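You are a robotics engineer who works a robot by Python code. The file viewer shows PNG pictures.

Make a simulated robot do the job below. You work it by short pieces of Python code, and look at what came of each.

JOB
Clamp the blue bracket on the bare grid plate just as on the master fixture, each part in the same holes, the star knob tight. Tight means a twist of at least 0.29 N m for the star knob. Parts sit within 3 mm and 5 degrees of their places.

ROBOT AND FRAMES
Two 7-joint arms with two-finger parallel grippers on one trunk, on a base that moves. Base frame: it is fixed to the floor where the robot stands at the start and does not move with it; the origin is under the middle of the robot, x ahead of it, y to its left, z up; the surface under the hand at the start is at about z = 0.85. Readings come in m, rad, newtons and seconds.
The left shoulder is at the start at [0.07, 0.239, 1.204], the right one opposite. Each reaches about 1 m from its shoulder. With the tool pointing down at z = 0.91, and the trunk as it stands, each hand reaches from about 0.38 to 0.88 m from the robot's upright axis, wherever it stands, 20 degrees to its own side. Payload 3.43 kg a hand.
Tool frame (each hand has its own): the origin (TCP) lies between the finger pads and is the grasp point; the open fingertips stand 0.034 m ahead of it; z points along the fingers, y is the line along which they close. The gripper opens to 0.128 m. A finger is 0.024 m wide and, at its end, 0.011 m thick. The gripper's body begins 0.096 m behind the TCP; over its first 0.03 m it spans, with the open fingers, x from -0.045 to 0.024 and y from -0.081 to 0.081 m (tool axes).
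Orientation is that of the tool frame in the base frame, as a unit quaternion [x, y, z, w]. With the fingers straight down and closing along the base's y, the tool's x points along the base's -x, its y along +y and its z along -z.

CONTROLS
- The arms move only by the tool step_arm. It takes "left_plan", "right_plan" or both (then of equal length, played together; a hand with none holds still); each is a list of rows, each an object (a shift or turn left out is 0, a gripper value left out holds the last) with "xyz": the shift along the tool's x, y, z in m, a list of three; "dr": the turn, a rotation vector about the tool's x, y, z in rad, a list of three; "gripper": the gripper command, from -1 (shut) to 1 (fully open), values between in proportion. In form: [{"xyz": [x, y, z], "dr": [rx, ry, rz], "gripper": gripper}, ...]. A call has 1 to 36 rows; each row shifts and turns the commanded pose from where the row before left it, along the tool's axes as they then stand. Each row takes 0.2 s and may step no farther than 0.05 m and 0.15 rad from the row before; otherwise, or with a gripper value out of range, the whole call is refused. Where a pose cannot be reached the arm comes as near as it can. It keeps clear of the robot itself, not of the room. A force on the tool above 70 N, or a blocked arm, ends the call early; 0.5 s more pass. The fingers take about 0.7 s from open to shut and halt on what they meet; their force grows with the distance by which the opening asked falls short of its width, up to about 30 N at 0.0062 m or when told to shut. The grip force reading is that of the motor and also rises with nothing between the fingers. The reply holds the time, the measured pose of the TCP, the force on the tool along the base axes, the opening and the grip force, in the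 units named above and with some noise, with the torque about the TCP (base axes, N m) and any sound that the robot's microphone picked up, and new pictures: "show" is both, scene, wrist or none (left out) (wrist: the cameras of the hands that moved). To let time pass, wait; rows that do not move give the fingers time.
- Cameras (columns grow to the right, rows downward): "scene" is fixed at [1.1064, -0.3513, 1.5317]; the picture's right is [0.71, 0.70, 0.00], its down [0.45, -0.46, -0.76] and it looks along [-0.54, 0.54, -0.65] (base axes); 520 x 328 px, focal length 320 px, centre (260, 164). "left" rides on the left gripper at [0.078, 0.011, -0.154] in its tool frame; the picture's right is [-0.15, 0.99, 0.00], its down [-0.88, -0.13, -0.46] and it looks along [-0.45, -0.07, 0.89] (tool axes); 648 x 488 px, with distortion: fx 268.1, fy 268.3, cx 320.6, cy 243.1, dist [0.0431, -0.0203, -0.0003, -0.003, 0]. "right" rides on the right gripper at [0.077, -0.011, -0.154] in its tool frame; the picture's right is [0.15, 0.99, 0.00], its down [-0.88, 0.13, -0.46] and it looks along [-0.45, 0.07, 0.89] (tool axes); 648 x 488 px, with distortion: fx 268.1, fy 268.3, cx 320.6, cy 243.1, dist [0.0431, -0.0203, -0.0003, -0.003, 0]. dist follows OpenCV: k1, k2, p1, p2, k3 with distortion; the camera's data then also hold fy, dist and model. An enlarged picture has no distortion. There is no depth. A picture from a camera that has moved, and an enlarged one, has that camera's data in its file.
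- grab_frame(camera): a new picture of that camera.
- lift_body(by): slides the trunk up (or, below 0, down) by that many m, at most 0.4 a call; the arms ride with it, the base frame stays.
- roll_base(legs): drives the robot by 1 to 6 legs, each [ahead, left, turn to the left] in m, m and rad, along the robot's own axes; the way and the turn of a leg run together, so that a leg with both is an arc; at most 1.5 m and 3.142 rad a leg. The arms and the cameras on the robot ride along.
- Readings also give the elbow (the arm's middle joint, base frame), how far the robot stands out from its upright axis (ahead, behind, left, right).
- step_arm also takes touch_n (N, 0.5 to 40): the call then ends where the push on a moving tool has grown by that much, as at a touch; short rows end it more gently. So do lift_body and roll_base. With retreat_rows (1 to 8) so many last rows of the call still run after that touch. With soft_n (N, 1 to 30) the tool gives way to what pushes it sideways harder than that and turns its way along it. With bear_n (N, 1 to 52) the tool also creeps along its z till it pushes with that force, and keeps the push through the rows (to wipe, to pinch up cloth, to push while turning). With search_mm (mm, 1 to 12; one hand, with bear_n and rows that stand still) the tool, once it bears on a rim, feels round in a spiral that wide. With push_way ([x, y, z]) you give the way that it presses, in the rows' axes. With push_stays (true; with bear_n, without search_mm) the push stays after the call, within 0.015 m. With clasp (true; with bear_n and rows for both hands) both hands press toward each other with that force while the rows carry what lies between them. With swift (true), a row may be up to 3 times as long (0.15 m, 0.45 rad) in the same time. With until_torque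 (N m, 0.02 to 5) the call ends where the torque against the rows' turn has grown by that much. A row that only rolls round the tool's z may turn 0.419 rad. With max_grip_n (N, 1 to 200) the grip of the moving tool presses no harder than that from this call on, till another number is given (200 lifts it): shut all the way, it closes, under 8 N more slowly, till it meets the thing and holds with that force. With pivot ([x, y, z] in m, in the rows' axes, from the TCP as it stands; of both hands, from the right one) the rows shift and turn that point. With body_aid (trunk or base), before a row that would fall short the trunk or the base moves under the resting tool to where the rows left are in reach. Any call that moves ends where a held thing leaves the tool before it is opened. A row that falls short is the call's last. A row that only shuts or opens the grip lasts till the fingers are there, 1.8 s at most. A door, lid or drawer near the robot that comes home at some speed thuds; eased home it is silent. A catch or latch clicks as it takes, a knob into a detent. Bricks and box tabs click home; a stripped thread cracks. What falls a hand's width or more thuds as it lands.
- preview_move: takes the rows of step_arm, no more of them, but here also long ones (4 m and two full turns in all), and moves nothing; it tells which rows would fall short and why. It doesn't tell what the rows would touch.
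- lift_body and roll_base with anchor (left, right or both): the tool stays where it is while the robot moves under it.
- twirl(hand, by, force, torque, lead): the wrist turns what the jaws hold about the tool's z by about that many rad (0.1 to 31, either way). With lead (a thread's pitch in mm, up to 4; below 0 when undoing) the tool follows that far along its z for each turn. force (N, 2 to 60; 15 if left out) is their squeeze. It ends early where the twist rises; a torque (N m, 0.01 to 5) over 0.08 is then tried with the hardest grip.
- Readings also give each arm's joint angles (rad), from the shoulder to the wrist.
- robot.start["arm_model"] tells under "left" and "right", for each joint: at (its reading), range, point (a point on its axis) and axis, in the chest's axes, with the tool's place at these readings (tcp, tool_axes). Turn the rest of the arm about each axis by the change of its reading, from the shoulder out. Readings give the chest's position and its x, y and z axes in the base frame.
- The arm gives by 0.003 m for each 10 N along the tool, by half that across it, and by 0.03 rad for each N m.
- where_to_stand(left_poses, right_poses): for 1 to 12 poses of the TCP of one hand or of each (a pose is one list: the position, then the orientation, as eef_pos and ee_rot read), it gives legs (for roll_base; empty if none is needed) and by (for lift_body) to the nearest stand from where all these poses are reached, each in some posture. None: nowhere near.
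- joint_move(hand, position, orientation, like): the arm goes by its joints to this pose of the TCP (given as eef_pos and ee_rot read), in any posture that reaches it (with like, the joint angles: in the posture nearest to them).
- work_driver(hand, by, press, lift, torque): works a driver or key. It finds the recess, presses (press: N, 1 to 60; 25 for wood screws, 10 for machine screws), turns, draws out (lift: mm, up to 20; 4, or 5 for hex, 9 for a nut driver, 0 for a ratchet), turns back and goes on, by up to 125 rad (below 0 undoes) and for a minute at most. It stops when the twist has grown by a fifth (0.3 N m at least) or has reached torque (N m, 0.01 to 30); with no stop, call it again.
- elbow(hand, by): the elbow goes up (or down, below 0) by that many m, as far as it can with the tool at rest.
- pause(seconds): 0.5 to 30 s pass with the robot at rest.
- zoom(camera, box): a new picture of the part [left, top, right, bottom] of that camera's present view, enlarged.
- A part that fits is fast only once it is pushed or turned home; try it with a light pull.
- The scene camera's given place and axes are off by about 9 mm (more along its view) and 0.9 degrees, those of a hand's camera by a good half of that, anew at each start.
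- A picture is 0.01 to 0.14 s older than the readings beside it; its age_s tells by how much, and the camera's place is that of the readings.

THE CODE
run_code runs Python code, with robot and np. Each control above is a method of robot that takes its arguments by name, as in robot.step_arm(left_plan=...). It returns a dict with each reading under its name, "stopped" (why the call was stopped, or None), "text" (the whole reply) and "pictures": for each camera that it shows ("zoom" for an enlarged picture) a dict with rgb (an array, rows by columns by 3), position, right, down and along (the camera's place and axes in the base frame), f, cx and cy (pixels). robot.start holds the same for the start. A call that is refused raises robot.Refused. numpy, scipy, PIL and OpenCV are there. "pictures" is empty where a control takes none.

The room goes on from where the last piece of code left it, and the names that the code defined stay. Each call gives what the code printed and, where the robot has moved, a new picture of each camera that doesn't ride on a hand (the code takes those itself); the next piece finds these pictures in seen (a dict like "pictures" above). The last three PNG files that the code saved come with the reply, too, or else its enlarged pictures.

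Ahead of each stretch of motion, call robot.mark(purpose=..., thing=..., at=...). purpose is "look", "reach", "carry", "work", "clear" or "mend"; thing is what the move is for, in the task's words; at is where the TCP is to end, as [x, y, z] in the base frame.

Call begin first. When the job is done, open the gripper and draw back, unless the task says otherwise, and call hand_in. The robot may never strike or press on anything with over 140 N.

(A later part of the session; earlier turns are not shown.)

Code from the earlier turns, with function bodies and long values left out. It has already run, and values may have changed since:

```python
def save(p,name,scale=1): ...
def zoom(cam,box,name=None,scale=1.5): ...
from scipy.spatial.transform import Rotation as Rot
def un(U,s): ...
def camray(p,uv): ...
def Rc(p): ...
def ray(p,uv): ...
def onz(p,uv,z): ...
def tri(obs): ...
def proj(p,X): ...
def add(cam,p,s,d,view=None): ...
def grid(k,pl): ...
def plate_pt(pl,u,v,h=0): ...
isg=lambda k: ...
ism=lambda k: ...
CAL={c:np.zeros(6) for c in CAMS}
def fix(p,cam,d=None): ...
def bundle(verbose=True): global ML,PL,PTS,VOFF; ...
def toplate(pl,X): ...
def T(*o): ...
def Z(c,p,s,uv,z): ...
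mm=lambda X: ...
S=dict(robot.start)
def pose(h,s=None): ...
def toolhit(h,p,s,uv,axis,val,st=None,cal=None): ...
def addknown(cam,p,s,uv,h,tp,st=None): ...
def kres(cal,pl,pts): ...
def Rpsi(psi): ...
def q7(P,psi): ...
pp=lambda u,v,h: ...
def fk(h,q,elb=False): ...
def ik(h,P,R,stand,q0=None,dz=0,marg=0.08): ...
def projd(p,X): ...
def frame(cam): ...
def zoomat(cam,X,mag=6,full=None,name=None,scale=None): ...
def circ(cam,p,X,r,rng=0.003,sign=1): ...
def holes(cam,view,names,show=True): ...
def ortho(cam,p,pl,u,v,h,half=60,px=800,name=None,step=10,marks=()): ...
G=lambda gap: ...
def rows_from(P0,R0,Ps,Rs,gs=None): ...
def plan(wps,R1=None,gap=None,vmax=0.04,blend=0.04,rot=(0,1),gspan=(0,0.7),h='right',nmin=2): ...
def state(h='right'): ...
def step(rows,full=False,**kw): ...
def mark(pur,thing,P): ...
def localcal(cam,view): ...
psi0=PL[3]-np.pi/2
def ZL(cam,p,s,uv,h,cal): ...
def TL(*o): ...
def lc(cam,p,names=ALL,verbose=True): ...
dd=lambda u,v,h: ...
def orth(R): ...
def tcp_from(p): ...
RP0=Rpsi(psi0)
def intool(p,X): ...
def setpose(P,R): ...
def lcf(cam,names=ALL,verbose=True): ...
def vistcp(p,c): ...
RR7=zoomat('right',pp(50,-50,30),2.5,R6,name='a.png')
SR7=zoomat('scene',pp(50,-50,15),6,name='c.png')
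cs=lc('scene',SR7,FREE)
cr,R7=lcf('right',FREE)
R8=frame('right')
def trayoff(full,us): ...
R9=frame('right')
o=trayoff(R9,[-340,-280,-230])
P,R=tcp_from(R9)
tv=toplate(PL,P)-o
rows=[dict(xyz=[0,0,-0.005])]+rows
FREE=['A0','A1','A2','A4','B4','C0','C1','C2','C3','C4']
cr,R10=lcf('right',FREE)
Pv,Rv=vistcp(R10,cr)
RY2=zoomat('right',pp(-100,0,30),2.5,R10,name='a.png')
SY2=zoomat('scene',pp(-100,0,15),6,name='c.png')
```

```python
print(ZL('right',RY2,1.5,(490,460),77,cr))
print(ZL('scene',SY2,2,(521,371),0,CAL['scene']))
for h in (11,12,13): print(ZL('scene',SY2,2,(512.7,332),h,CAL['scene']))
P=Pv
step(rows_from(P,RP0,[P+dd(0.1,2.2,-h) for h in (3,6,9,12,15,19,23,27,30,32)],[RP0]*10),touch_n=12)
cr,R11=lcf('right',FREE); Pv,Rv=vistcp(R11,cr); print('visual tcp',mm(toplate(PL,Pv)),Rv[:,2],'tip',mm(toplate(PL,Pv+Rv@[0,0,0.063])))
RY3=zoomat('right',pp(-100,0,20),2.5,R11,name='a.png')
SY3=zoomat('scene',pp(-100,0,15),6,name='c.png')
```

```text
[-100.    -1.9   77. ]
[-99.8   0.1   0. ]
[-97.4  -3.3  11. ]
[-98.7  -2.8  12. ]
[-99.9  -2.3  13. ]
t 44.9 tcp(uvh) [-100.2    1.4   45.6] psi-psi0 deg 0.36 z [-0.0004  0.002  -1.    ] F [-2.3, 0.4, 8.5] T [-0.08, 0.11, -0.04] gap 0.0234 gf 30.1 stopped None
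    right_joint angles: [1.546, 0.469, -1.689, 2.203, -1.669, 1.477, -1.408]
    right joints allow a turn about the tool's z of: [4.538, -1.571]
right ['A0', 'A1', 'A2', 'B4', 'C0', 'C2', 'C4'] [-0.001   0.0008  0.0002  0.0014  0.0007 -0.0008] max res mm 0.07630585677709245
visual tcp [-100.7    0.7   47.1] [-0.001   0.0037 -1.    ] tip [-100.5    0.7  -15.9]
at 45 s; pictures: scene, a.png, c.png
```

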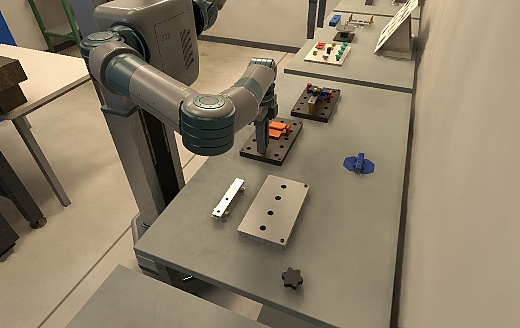

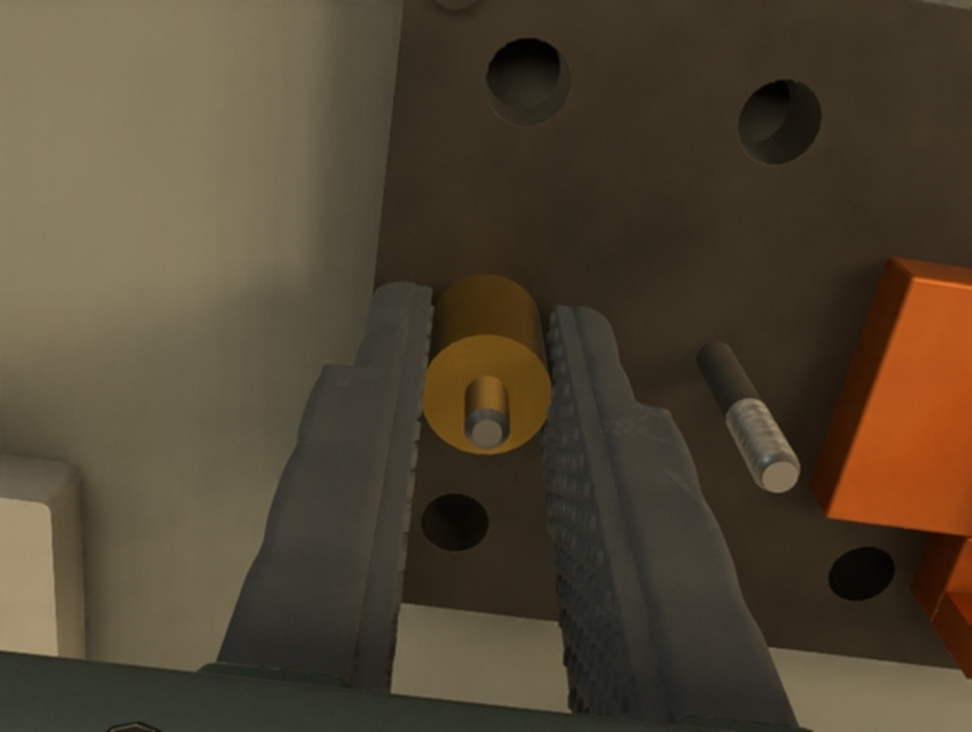

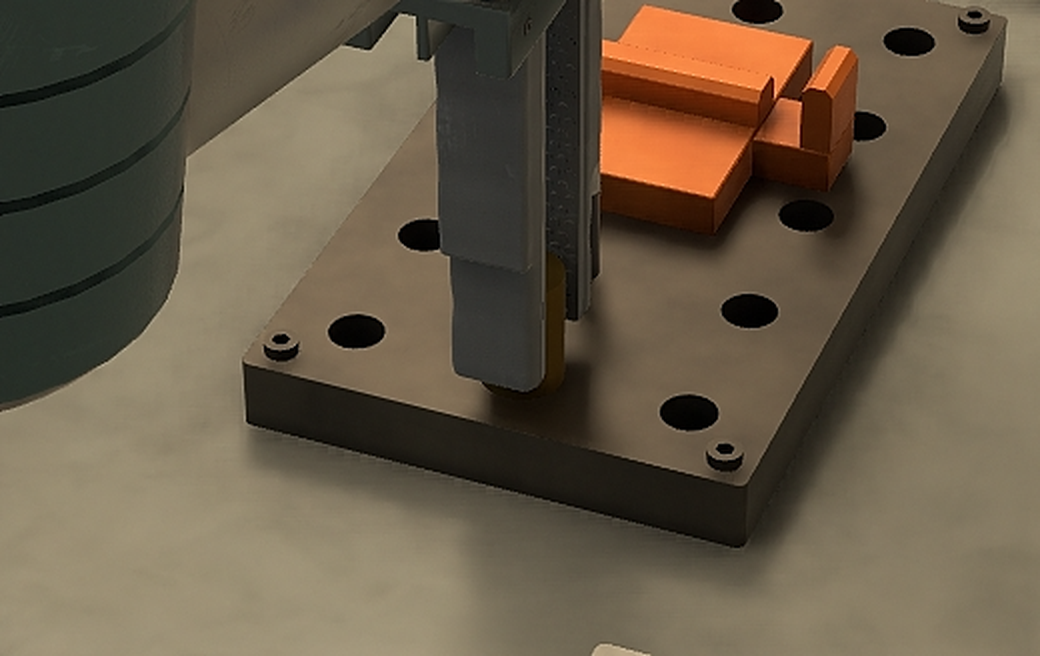

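```python
mark('clear','yellow post',pp(-100,0,110))
step([{'gripper':G(0.038)}])
setpose(pp(-100.1,0.1,43),RP0)
RB0=Rpsi(psi0-np.pi/2+0.021-0.005)
mark('reach','blue bracket',pp(-24.3,308.5,21.5))
rows=plan([pp(-100.1,0.1,125),pp(-24.3,308.5,105),pp(-24.3,308.5,58)],RB0,blend=0.035,rot=(0.14,0.95))
print(len(rows),robot.preview_move(right_plan=rows)['text'])
step(rows)
R12=frame('right'); RBa=zoomat('right',pp(-24,308,-5),3,R12,name='a.png')
P,R=tcp_from(R12); print('tcp',mm(toplate(PL,P)),R[:,2],np.degrees(np.arctan2(-R[1,0],-R[0,0])-psi0))
ortho('right',RBa,PL,-24,308,-0.5,60,name='b.png',step=10);
SBa=zoomat('scene',pp(-24,308,5),6,name='c.png')
```

```text
t 46.7 tcp(uvh) [-100.1    2.2   46. ] psi-psi0 deg 0.36 z [-0.0023  0.0016 -1.    ] F [0.0, -0.7, 0.2] T [-0.01, 0.0, 0.0] gap 0.0385 gf 0.1 stopped None
    right_mean force: [-0.95, 0.7, -0.59]
    right_joint angles: [1.546, 0.471, -1.686, 2.203, -1.665, 1.477, -1.41]
    right joints allow a turn about the tool's z of: [4.363, -1.571]
15 every row is in reach
t 50.3 tcp(uvh) [-24.4 311.1  57.4] psi-psi0 deg -88.81 z [-0.0033  0.0022 -1.    ] F [0.2, 0.4, 0.0] T [0.03, 0.0, 0.01] gap 0.0385 gf 0.0 stopped None
    right_joint angles: [1.552, 0.023, -1.649, 0.85, -1.532, 1.496, -0.763]
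    right joints allow a turn about the tool's z of: [3.665, -2.094]
tcp [-22.6 310.3  58.3] [-0.0016  0.0001 -1.    ] -89.05318904472976
at 50 s; pictures: scene, a.png, b.png, c.png
```

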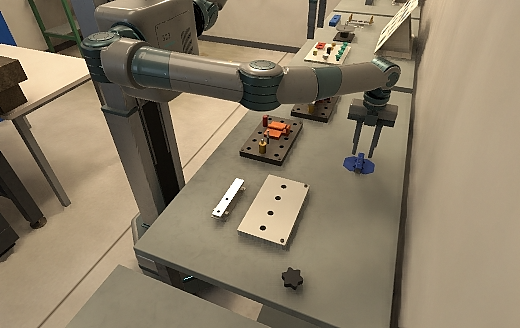

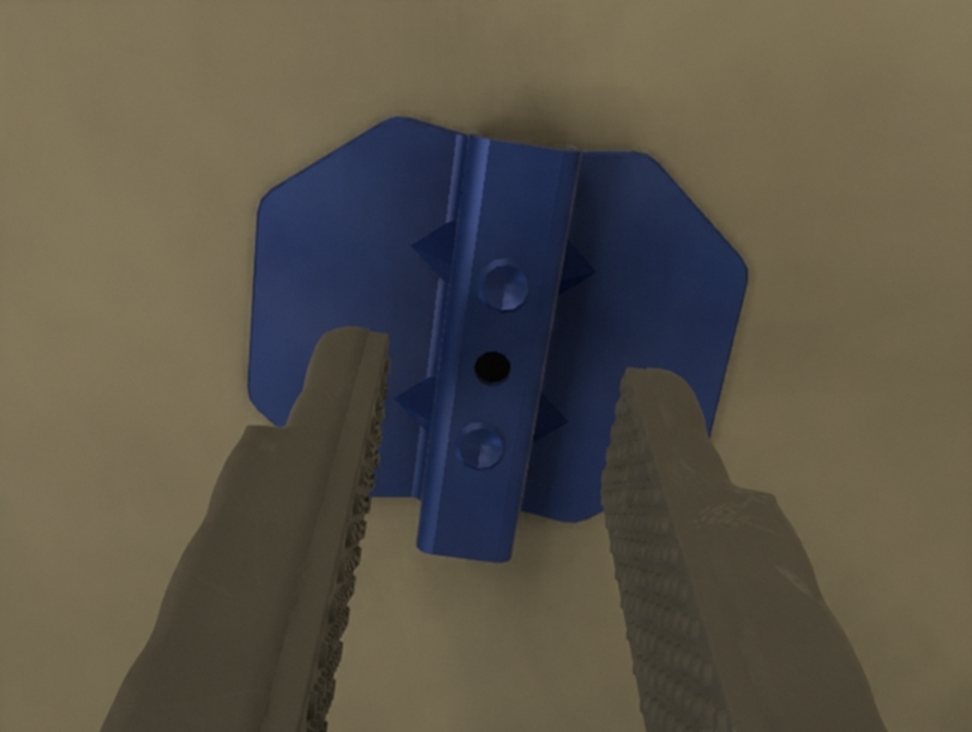

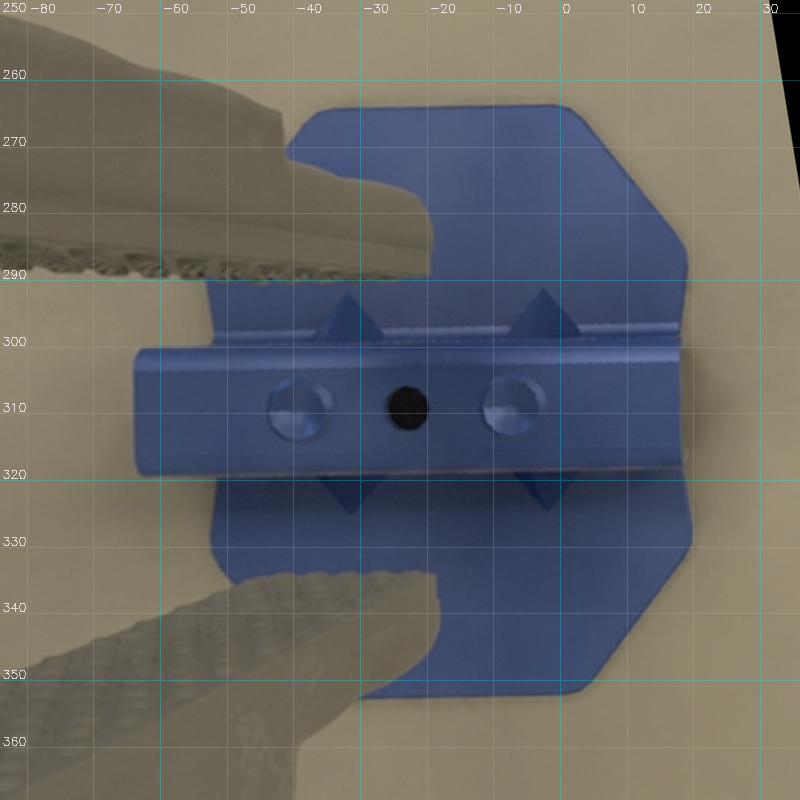

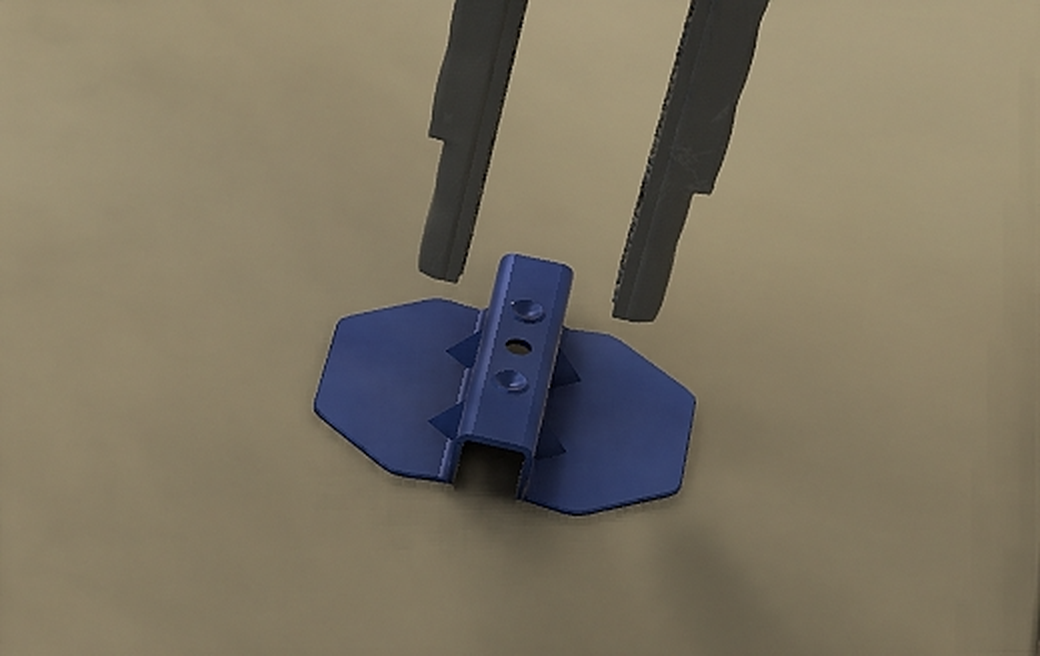

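```python
step(rows_from(P,RB0,[P+dd(-0.4,-1.1,-h) for h in (5,15,26,33,36.3)],[RB0]*5))
step([{'gripper':-1}])
R13=frame('right'); RBb=zoomat('right',pp(-24,308,-5),2.7,R13,name='a.png')
P,R=tcp_from(R13); print('tcp',mm(toplate(PL,P)),R[:,2])
SBb=zoomat('scene',pp(-24,308,5),6,name='c.png')
```

```text
t 51.7 tcp(uvh) [-21.6 309.1  22.4] psi-psi0 deg -88.81 z [-0.0033  0.0022 -1.    ] F [0.2, 0.2, 0.3] T [-0.01, 0.01, 0.01] gap 0.0385 gf 0.1 stopped None
    right_joint angles: [1.506, 0.017, -1.665, 0.836, -1.553, 1.452, -0.768]
    right joints allow a turn about the tool's z of: [3.665, -2.094]
t 52.9 tcp(uvh) [-21.7 309.   22.3] psi-psi0 deg -88.81 z [-0.0022  0.0039 -1.    ] F [-0.1, 0.1, 0.8] T [-0.04, 0.07, 0.01] gap 0.0197 gf 30.3 stopped None
    right_mean force: [0.04, 0.13, 0.5]
    right_joint angles: [1.506, 0.019, -1.665, 0.841, -1.555, 1.449, -0.764]
    right joints allow a turn about the tool's z of: [3.665, -2.094]
tcp [-21.2 309.9  22.3] [-0.0021  0.0021 -1.    ]
at 53 s; pictures: scene, a.png, c.png
```

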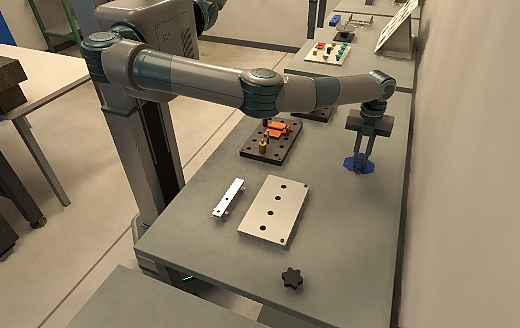

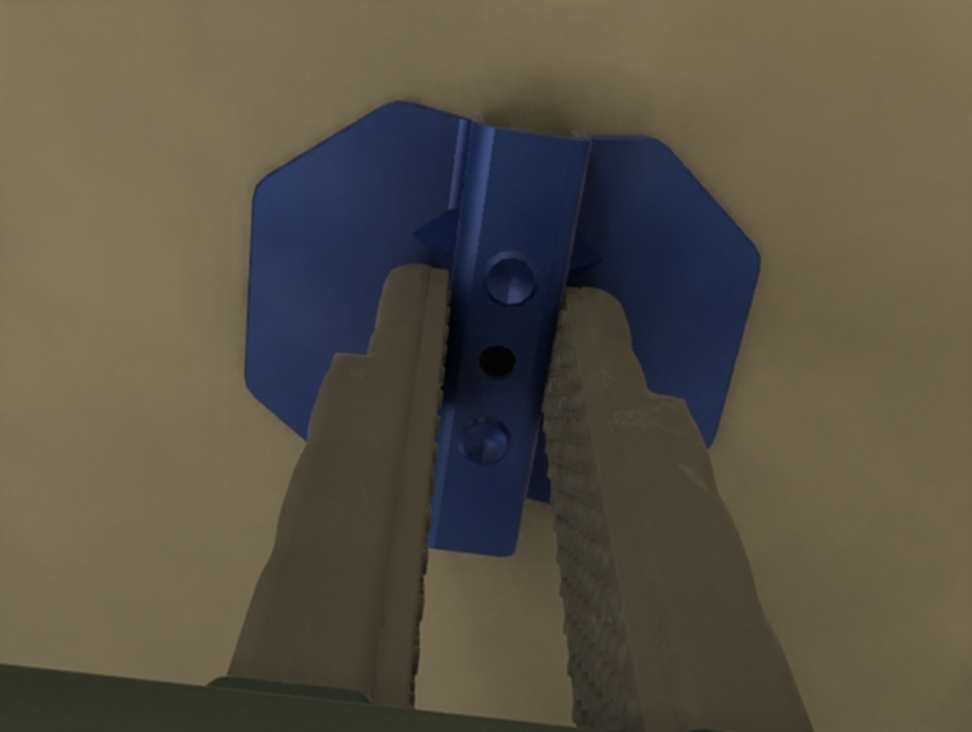

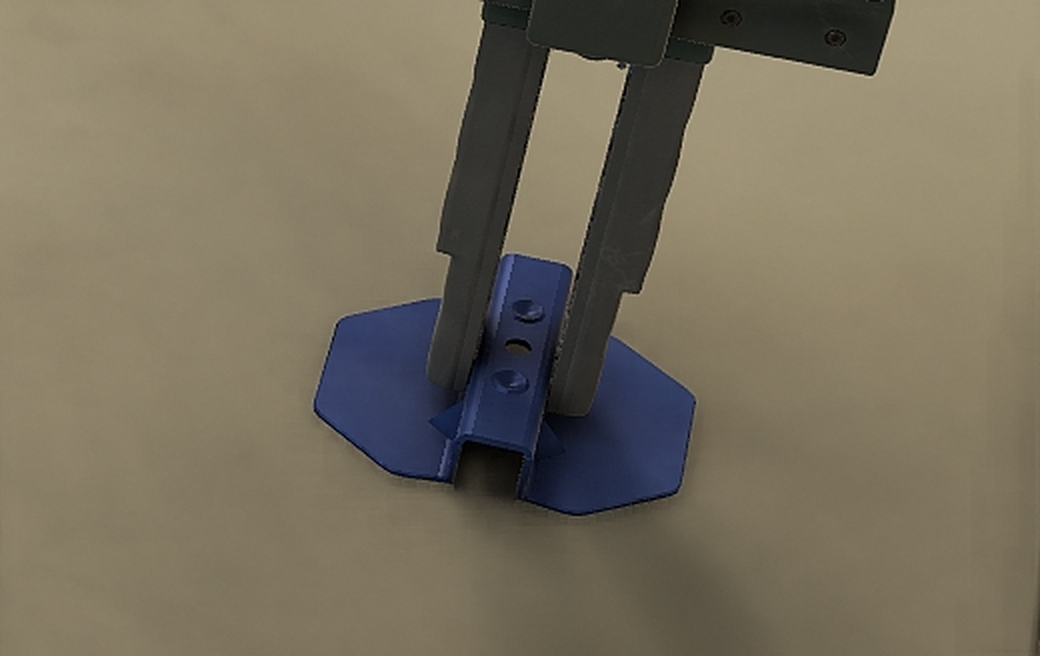

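```python
def th_(p,uv,z,s=1.5):
    P,R=tcp_from(p); o,d=ray(fix(p,'right'),un(uv,s)); o=R.T@(o-P); d=R.T@d; return mm(o+d*(z/1000-o[2])/d[2])
print('hole',th_(RBb,(496.5,362),22.8),'ends',th_(RBb,(535,133),22.8),th_(RBb,(472,553),22.8))
print('wing',[th_(RBb,uv,43) for uv in [(401,100),(385,105),(652,137),(254,188),(760,258),(245,384)]])
setpose(pp(-22.5,309.3,22.3),RB0)
RP1=Rpsi(psi0-0.002)
mark('carry','blue bracket',pp(25,0,58.5))
rows=plan([pp(-22.5,309.3,118),pp(25,-0.5,135),pp(25,-0.5,96)],RP1,blend=0.035,rot=(0.1,0.85))
rows=[dict(xyz=[0,0,-0.005])]+rows; rows[1]['xyz'][2]+=0.005
print(len(rows),robot.preview_move(right_plan=rows)['text'])
step(rows)
FREE=['A0','A1','A2','A4','B4','C0','C1','C4']
cr,R14=lcf('right',FREE); cl,L14=lcf('left',FREE+['C3'])
Pv,Rv=vistcp(R14,cr); print('visual tcp',mm(toplate(PL,Pv)),Rv[:,2],np.degrees(np.arctan2(-Rv[1,0],-Rv[0,0])-psi0))
RBc=zoomat('right',pp(25,0,50),2.5,R14,name='a.png')
LBc=zoomat('left',pp(25,0,40),5,L14,name='b.png')
SBc=zoomat('scene',pp(25,0,40),6,name='c.png')
```

```text
hole [-0.1 -0.1 22.8] ends [40.7  0.1 22.8] [-41.    1.1  22.8]
wing [array([ 38.9, -23. ,  43. ]), array([ 37.7, -25.7,  43. ]), array([39. , 22.6, 43. ]), array([ 19.4, -48.1,  43. ]), array([19.8, 47.7, 43. ]), array([-20.7, -48. ,  43. ])]
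17 every row is in reach
t 57.6 tcp(uvh) [21.5 -0.9 95. ] psi-psi0 deg -0.12 z [ 0.0032  0.0047 -1.    ] F [-0.1, 0.0, -0.9] T [-0.01, -0.02, -0.01] gap 0.0197 gf 29.3 stopped None
    right_joint angles: [1.616, 0.169, -1.616, 2.012, -1.555, 1.515, -1.299]
    right joints allow a turn about the tool's z of: [4.363, -1.571]
right ['A0', 'A1', 'A4', 'B4', 'C0', 'C1', 'C4'] [-0.0002  0.     -0.0004  0.0011  0.0014  0.0013] max res mm 0.03630107875537442
left ['A0', 'A1', 'A2', 'A4', 'B4', 'C4', 'C3'] [-0.0003  0.0004 -0.0002  0.0007 -0.0005 -0.0006] max res mm 0.015598916158902307
visual tcp [21.8 -0.8 95.2] [ 0.0035  0.0046 -1.    ] -0.1801119905404347
at 58 s; pictures: scene, a.png, b.png, c.png
```

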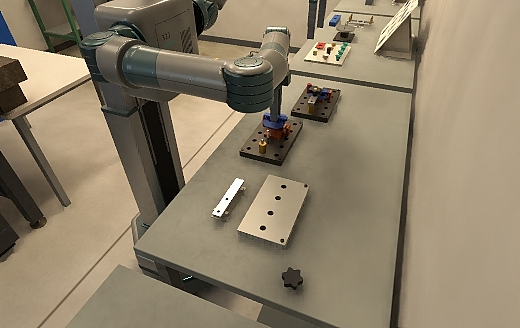

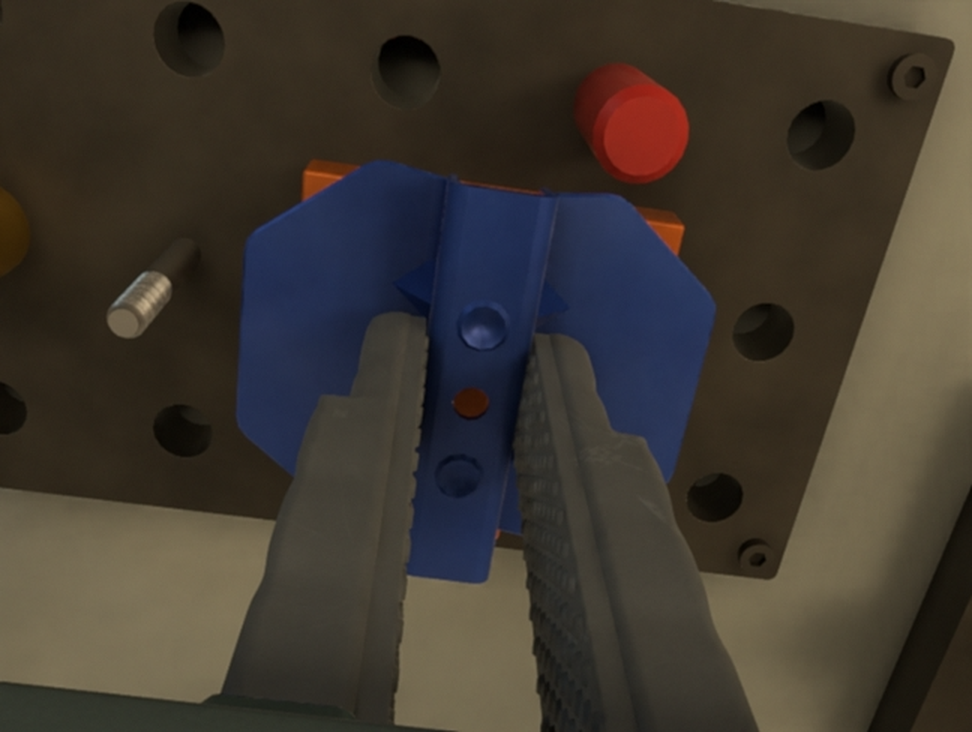

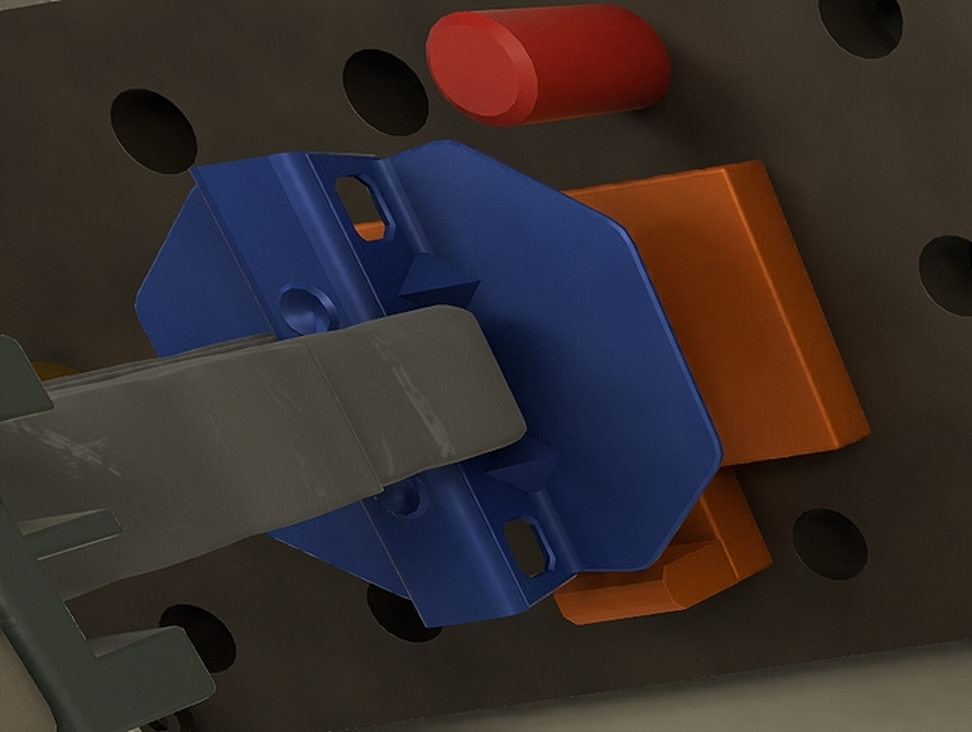

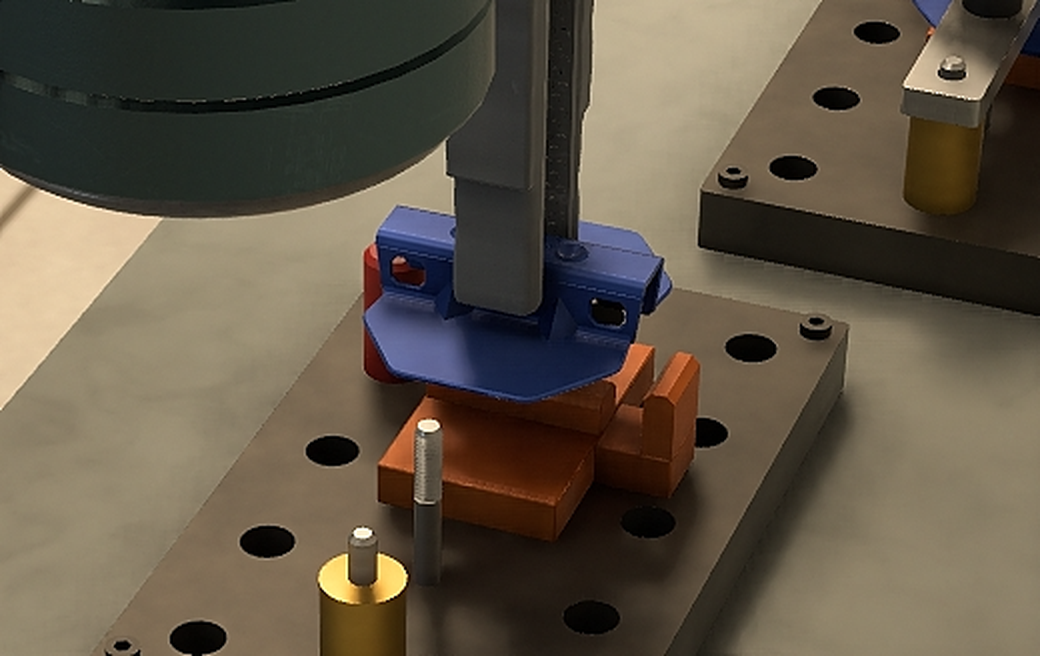

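```python
print('d-',TL(('right',RBc,1.5,(483,325.5),cr),('left',LBc,1.5,(308,309),cl)))
print('d+',TL(('right',RBc,1.5,(458.5,475.5),cr),('scene',SBc,2,(571,250),CAL['scene'])))
print([ZL('right',RBc,1.5,uv,72.4,cr) for uv in [(483,325.5),(470.5,402.5),(458.5,475.5)]])
ortho('right',fix(RBc,'right',cr-CAL['right']),PL,25,0,72.4,55,name='a.png',step=5);
ortho('right',fix(RBc,'right',cr-CAL['right']),PL,25,0,52.3,55,name='b.png',step=5);
print('red',ZL('right',RBc,1.5,(641,136),42,cr))
```

```text
d- (array([ 22. , -16.1,  70.9]), [0.2, 0.2])
d+ (array([21.9, 15.8, 72.1]), [0.2, 0.2])
[array([ 21.9, -16.4,  72.4]), array([21.8, -0.7, 72.4]), array([21.7, 15.4, 72.4])]
red [ 49.3 -49.6  42. ]
at 58 s; pictures: a.png, b.png
```

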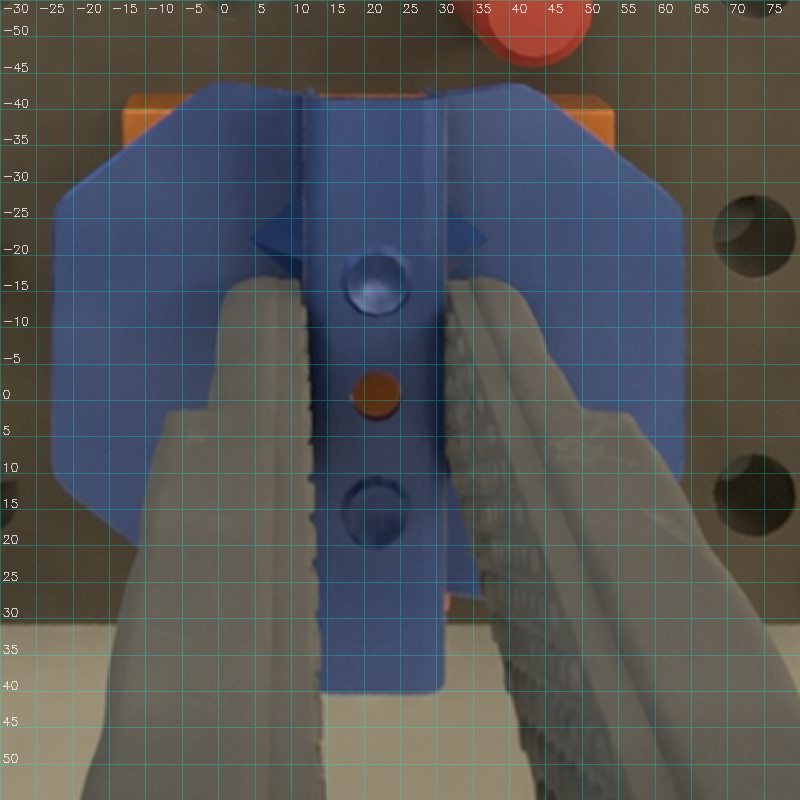

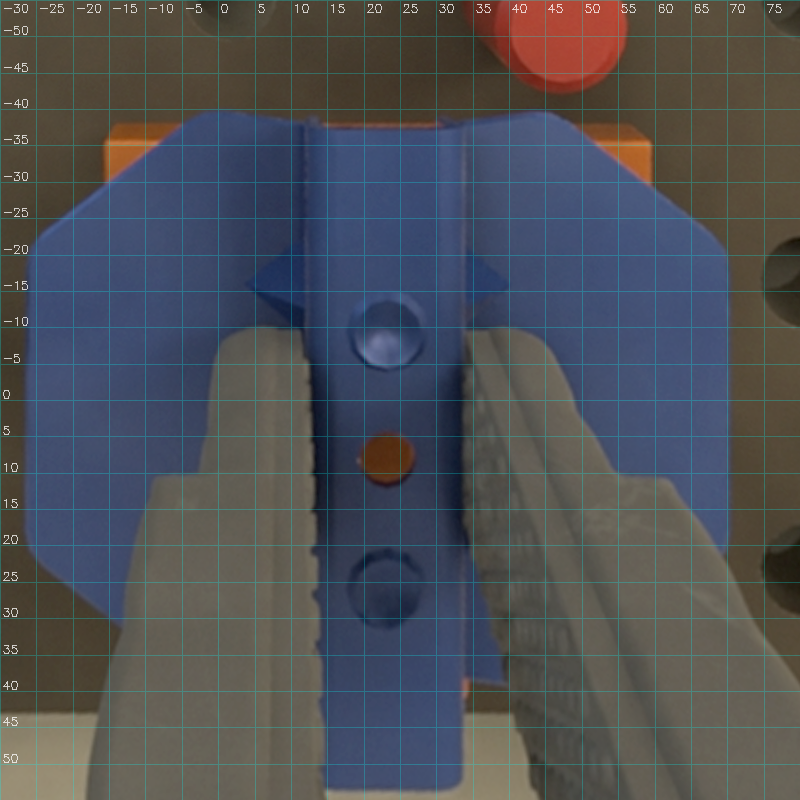

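```python
P=Pv
step(rows_from(P,Rv,[P+dd(3.1,0.9,-h) for h in (2,6,10,15,20,24,28,32,35,37.5,39.5)],[Rv]*11),touch_n=7)
cr,R15=lcf('right',FREE); cl,L15=lcf('left',FREE+['C3'])
Pv,Rv=vistcp(R15,cr); print('visual tcp',mm(toplate(PL,Pv)),Rv[:,2],np.degrees(np.arctan2(-Rv[1,0],-Rv[0,0])-psi0))
RBd=zoomat('right',pp(25,0,30),2.5,R15,name='a.png')
LBd=zoomat('left',pp(25,0,25),5,L15,name='b.png')
SBd=zoomat('scene',pp(25,0,30),6,name='c.png')
```

```text
t 60.7 tcp(uvh) [25.6 -0.4 58.4] psi-psi0 deg -0.12 z [ 0.0035  0.0027 -1.    ] F [0.3, -0.4, -0.2] T [-0.05, 0.03, 0.02] gap 0.0197 gf 30.0 stopped stopped in row 11 (right hand): the force on the tool changed by as much as was asked; the commanded pose now lies on the row's line, as far along as the tool got
    right_joint angles: [1.562, 0.155, -1.662, 1.997, -1.623, 1.491, -1.297]
    right joints allow a turn about the tool's z of: [4.363, -1.571]
    stopped in row 11 (right hand): the force on the tool changed by as much as was asked; the commanded pose now lies on the row's line, as far along as the tool got
right ['A0', 'A1', 'A4', 'B4', 'C0', 'C1', 'C4'] [-0.0012  0.001   0.0009  0.0009  0.0001 -0.0002] max res mm 0.035161505247823285
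left ['A0', 'A1', 'A2', 'A4', 'B4', 'C4', 'C3'] [-0.0002  0.0007 -0.      0.001  -0.0006 -0.0005] max res mm 0.019842664557051616
visual tcp [25.6 -0.7 59.2] [ 0.002   0.0025 -1.    ] -0.1964074397241631
at 61 s; pictures: scene, a.png, b.png, c.png
```

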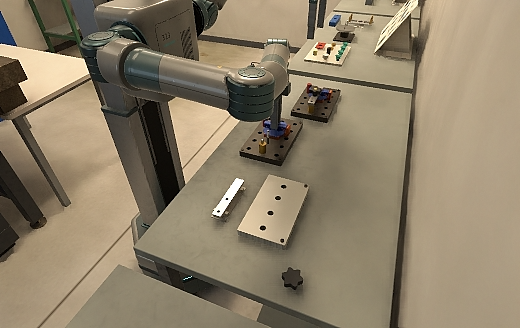

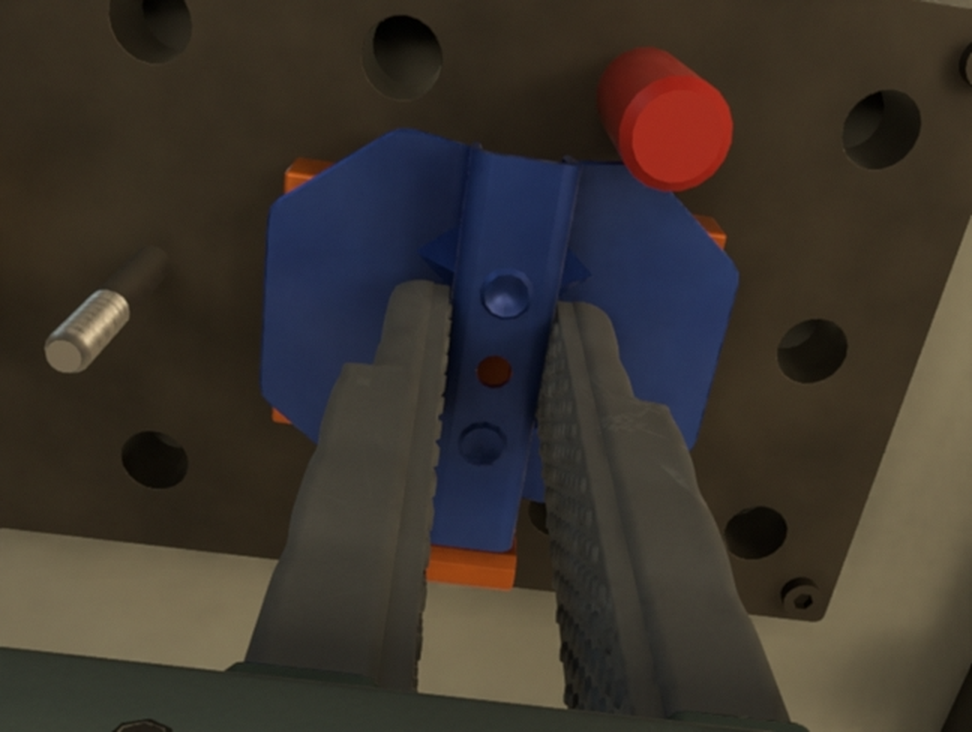

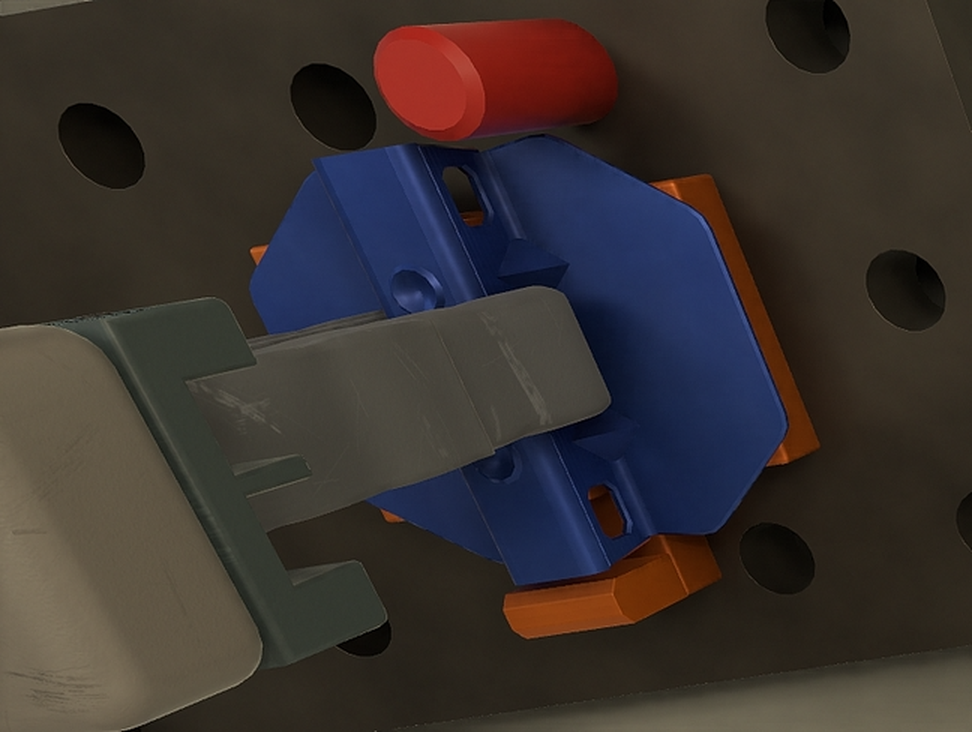

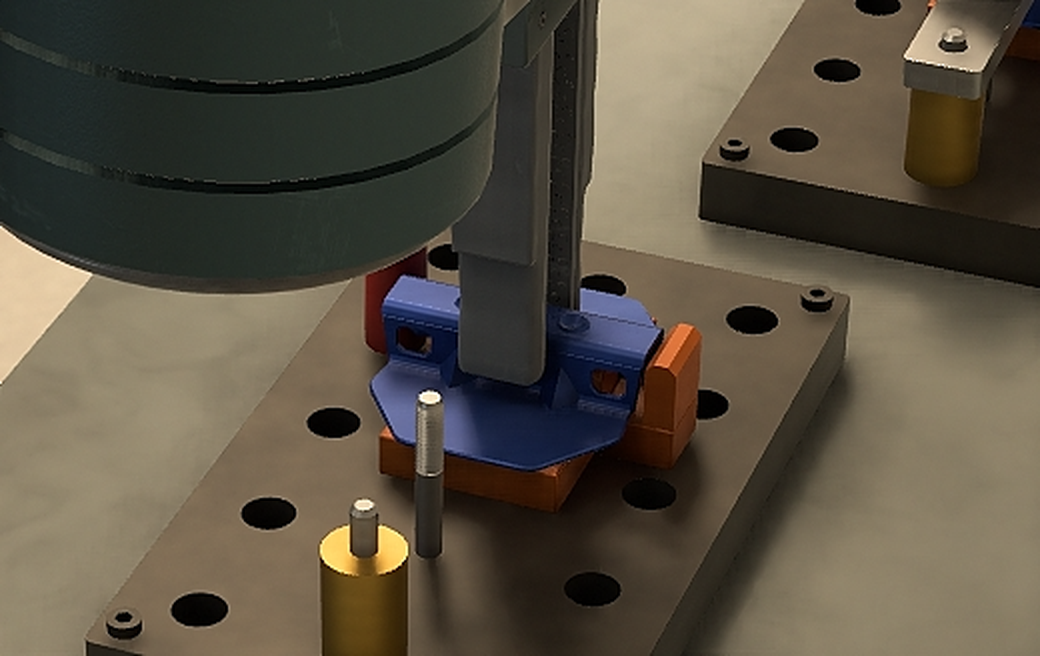

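```python
print('d-',TL(('right',RBd,1.5,(506,294),cr),('left',LBd,1.5,(417,292),cl)))
mark('clear','blue bracket',pp(25,0,120))
step([{'gripper':G(0.044)}])
setpose(pp(25.3,-0.3,58.5),Rv)
RS0=Rpsi(psi0-np.pi/2)
mark('reach','strap',pp(-322,-9.8,24.5))
rows=plan([pp(25.3,-0.3,128),pp(-322,-9.8,122),pp(-322,-9.8,62)],RS0,blend=0.035,rot=(0.12,0.93))
print(len(rows),robot.preview_move(right_plan=rows)['text'])
step(rows)
R16=frame('right'); RSa=zoomat('right',pp(-330,-10,4),2.3,R16,name='a.png')
P,R=tcp_from(R16); print('tcp',mm(toplate(PL,P)),R[:,2],np.degrees(np.arctan2(-R[1,0],-R[0,0])-psi0))
ortho('right',RSa,PL,-330,-10,4,85,name='b.png',step=10);
for k in ('sh','ss'):
    c=circ('right',RSa,PTS[k],0.0048,0.002); print(k,mm(toplate(PL,c[1])),c[2:])
LBe=zoomat('left',pp(-20,0,25),3.2,name='c.png')
```

```text
d- (array([ 25.7, -15.7,  35. ]), [0.0, 0.0])
t 61.2 tcp(uvh) [25.8 -0.7 58.1] psi-psi0 deg -0.12 z [ 0.0035  0.0027 -1.    ] F [0.1, 0.6, 0.3] T [0.04, 0.0, 0.04] gap 0.0437 gf 0.1 stopped None
    right_mean force: [0.11, -0.28, 0.22]
    right_joint angles: [1.562, 0.154, -1.662, 1.995, -1.621, 1.491, -1.297]
    right joints allow a turn about the tool's z of: [4.363, -1.571]
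15 every row is in reach
t 65.2 tcp(uvh) [-323.4   -6.6   61.3] psi-psi0 deg -89.73 z [ 0.0011  0.0017 -1.    ] F [0.1, -0.9, 0.6] T [-0.02, 0.02, 0.03] gap 0.0437 gf 0.1 stopped None
    right_joint angles: [1.573, 1.073, -1.677, 2.339, -1.648, 1.491, -0.307]
    right joints allow a turn about the tool's z of: [3.316, -2.618]
tcp [-322.    -5.1   62.4] [ 0.0001  0.0022 -1.    ] -89.75234958145107
sh [-390.7   -8.4    4.2] (np.float64(0.004457902012798558), 0.9027777777777778)
ss [-340.7   -8.4    4.3] (np.float64(0.004451643828358398), 0.8888888888888888)
at 65 s; pictures: scene, a.png, b.png, c.png
```

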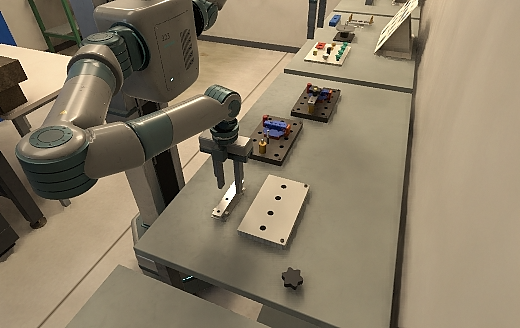

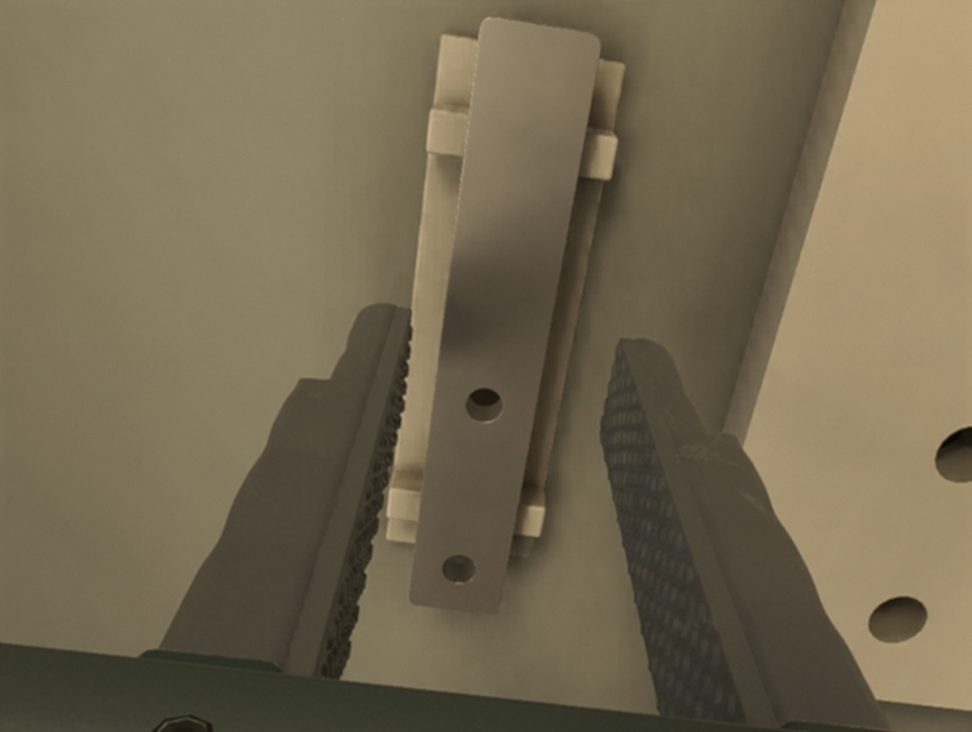

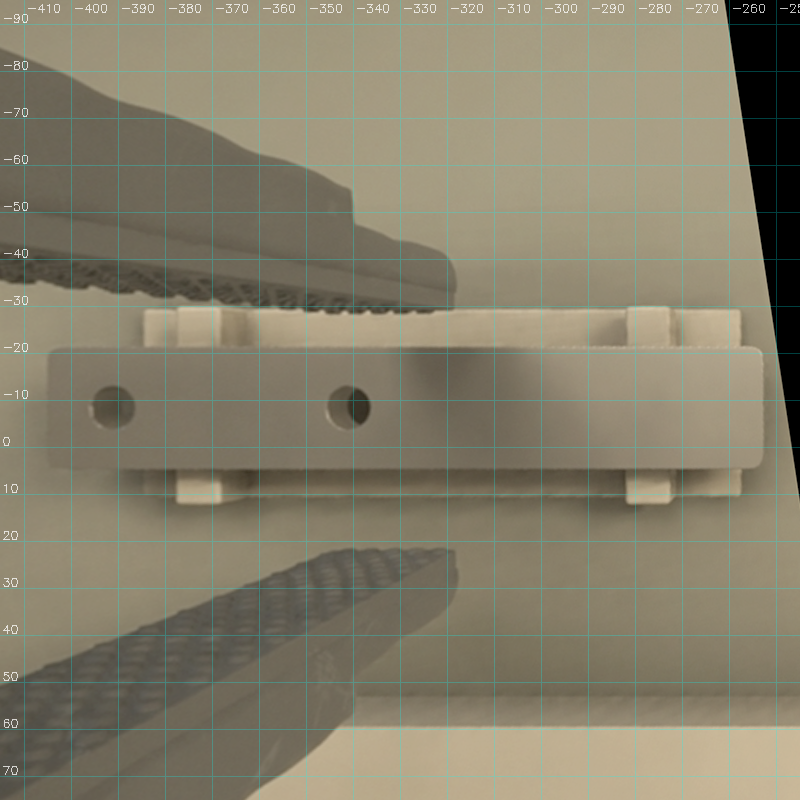

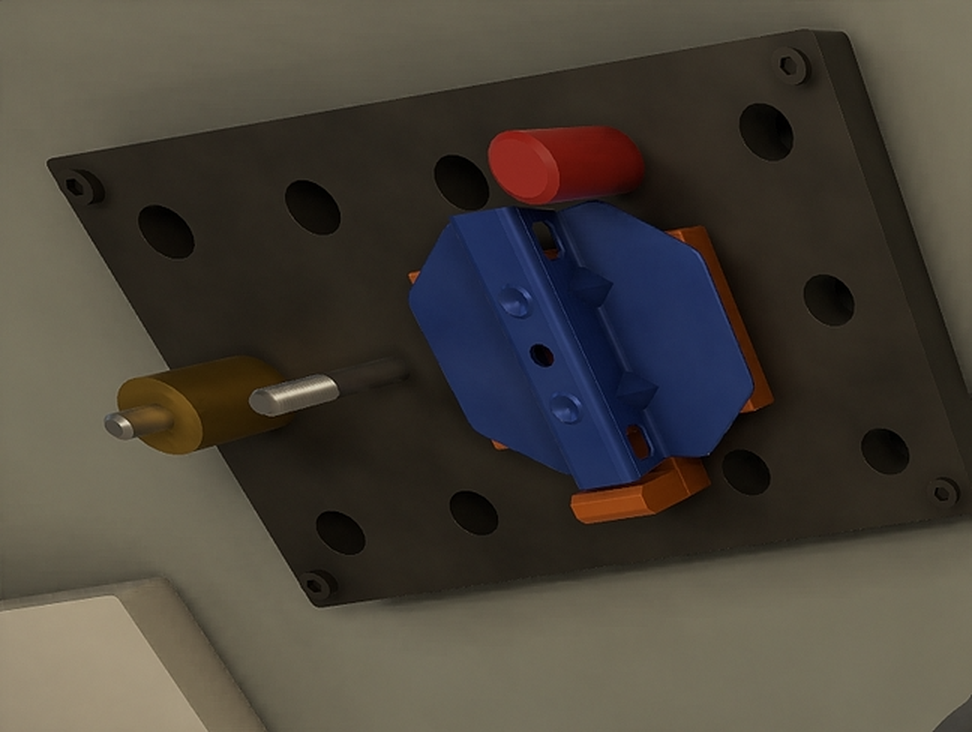

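```python
Rn=Rot.from_euler('z',-0.004).as_matrix()@R
step(rows_from(P,R,[P+dd(-2*min(1,h/12),-3.3*min(1,h/12),-h) for h in (5,15,27,35,38)],[Rn]*5))
step([{'gripper':-1}])
R17=frame('right'); RSb=zoomat('right',pp(-330,-10,4),2.3,R17,name='a.png')
P,R=tcp_from(R17); print('tcp',mm(toplate(PL,P)),R[:,2],np.degrees(np.arctan2(-R[1,0],-R[0,0])-psi0))
HT={}
for k in ('sh','ss'):
    c=circ('right',RSb,PTS[k],0.0046,0.0025); HT[k]=intool(RSb,c[1]); print(k,mm(toplate(PL,c[1])),c[2:],mm(HT[k]),c[0]*1.5)
SSb=zoomat('scene',pp(-330,-10,4),6,name='c.png')
```

```text
t 66.7 tcp(uvh) [-322.7  -11.4   22.7] psi-psi0 deg -89.73 z [ 0.0011  0.0017 -1.    ] F [-0.3, 0.3, -0.1] T [0.01, 0.0, -0.03] gap 0.0437 gf 0.0 stopped None
    right_joint angles: [1.508, 1.068, -1.733, 2.334, -1.747, 1.433, -0.295]
    right joints allow a turn about the tool's z of: [3.316, -2.618]
t 67.2 tcp(uvh) [-322.7  -11.2   22.7] psi-psi0 deg -89.73 z [-0.0005  0.0028 -1.    ] F [0.4, -0.6, 0.5] T [0.11, 0.04, -0.01] gap 0.0258 gf 30.3 stopped None
    right_mean force: [0.17, 0.15, -0.15]
    right_joint angles: [1.508, 1.068, -1.731, 2.334, -1.747, 1.431, -0.295]
    right joints allow a turn about the tool's z of: [3.316, -2.618]
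tcp [-321.8  -10.2   23. ] [-0.0006  0.0036 -1.    ] -89.77734591847519
sh [-390.2  -10.3    4.2] (np.float64(0.004399129981747773), 0.7777777777777778) [-68.4  -0.4  18.6] [445.1737 589.4901]
ss [-340.3  -10.3    4.3] (np.float64(0.004515156388260813), 0.9722222222222222) [-18.6  -0.2  18.7] [475.2225 408.2833]
at 67 s; pictures: scene, a.png, c.png
```

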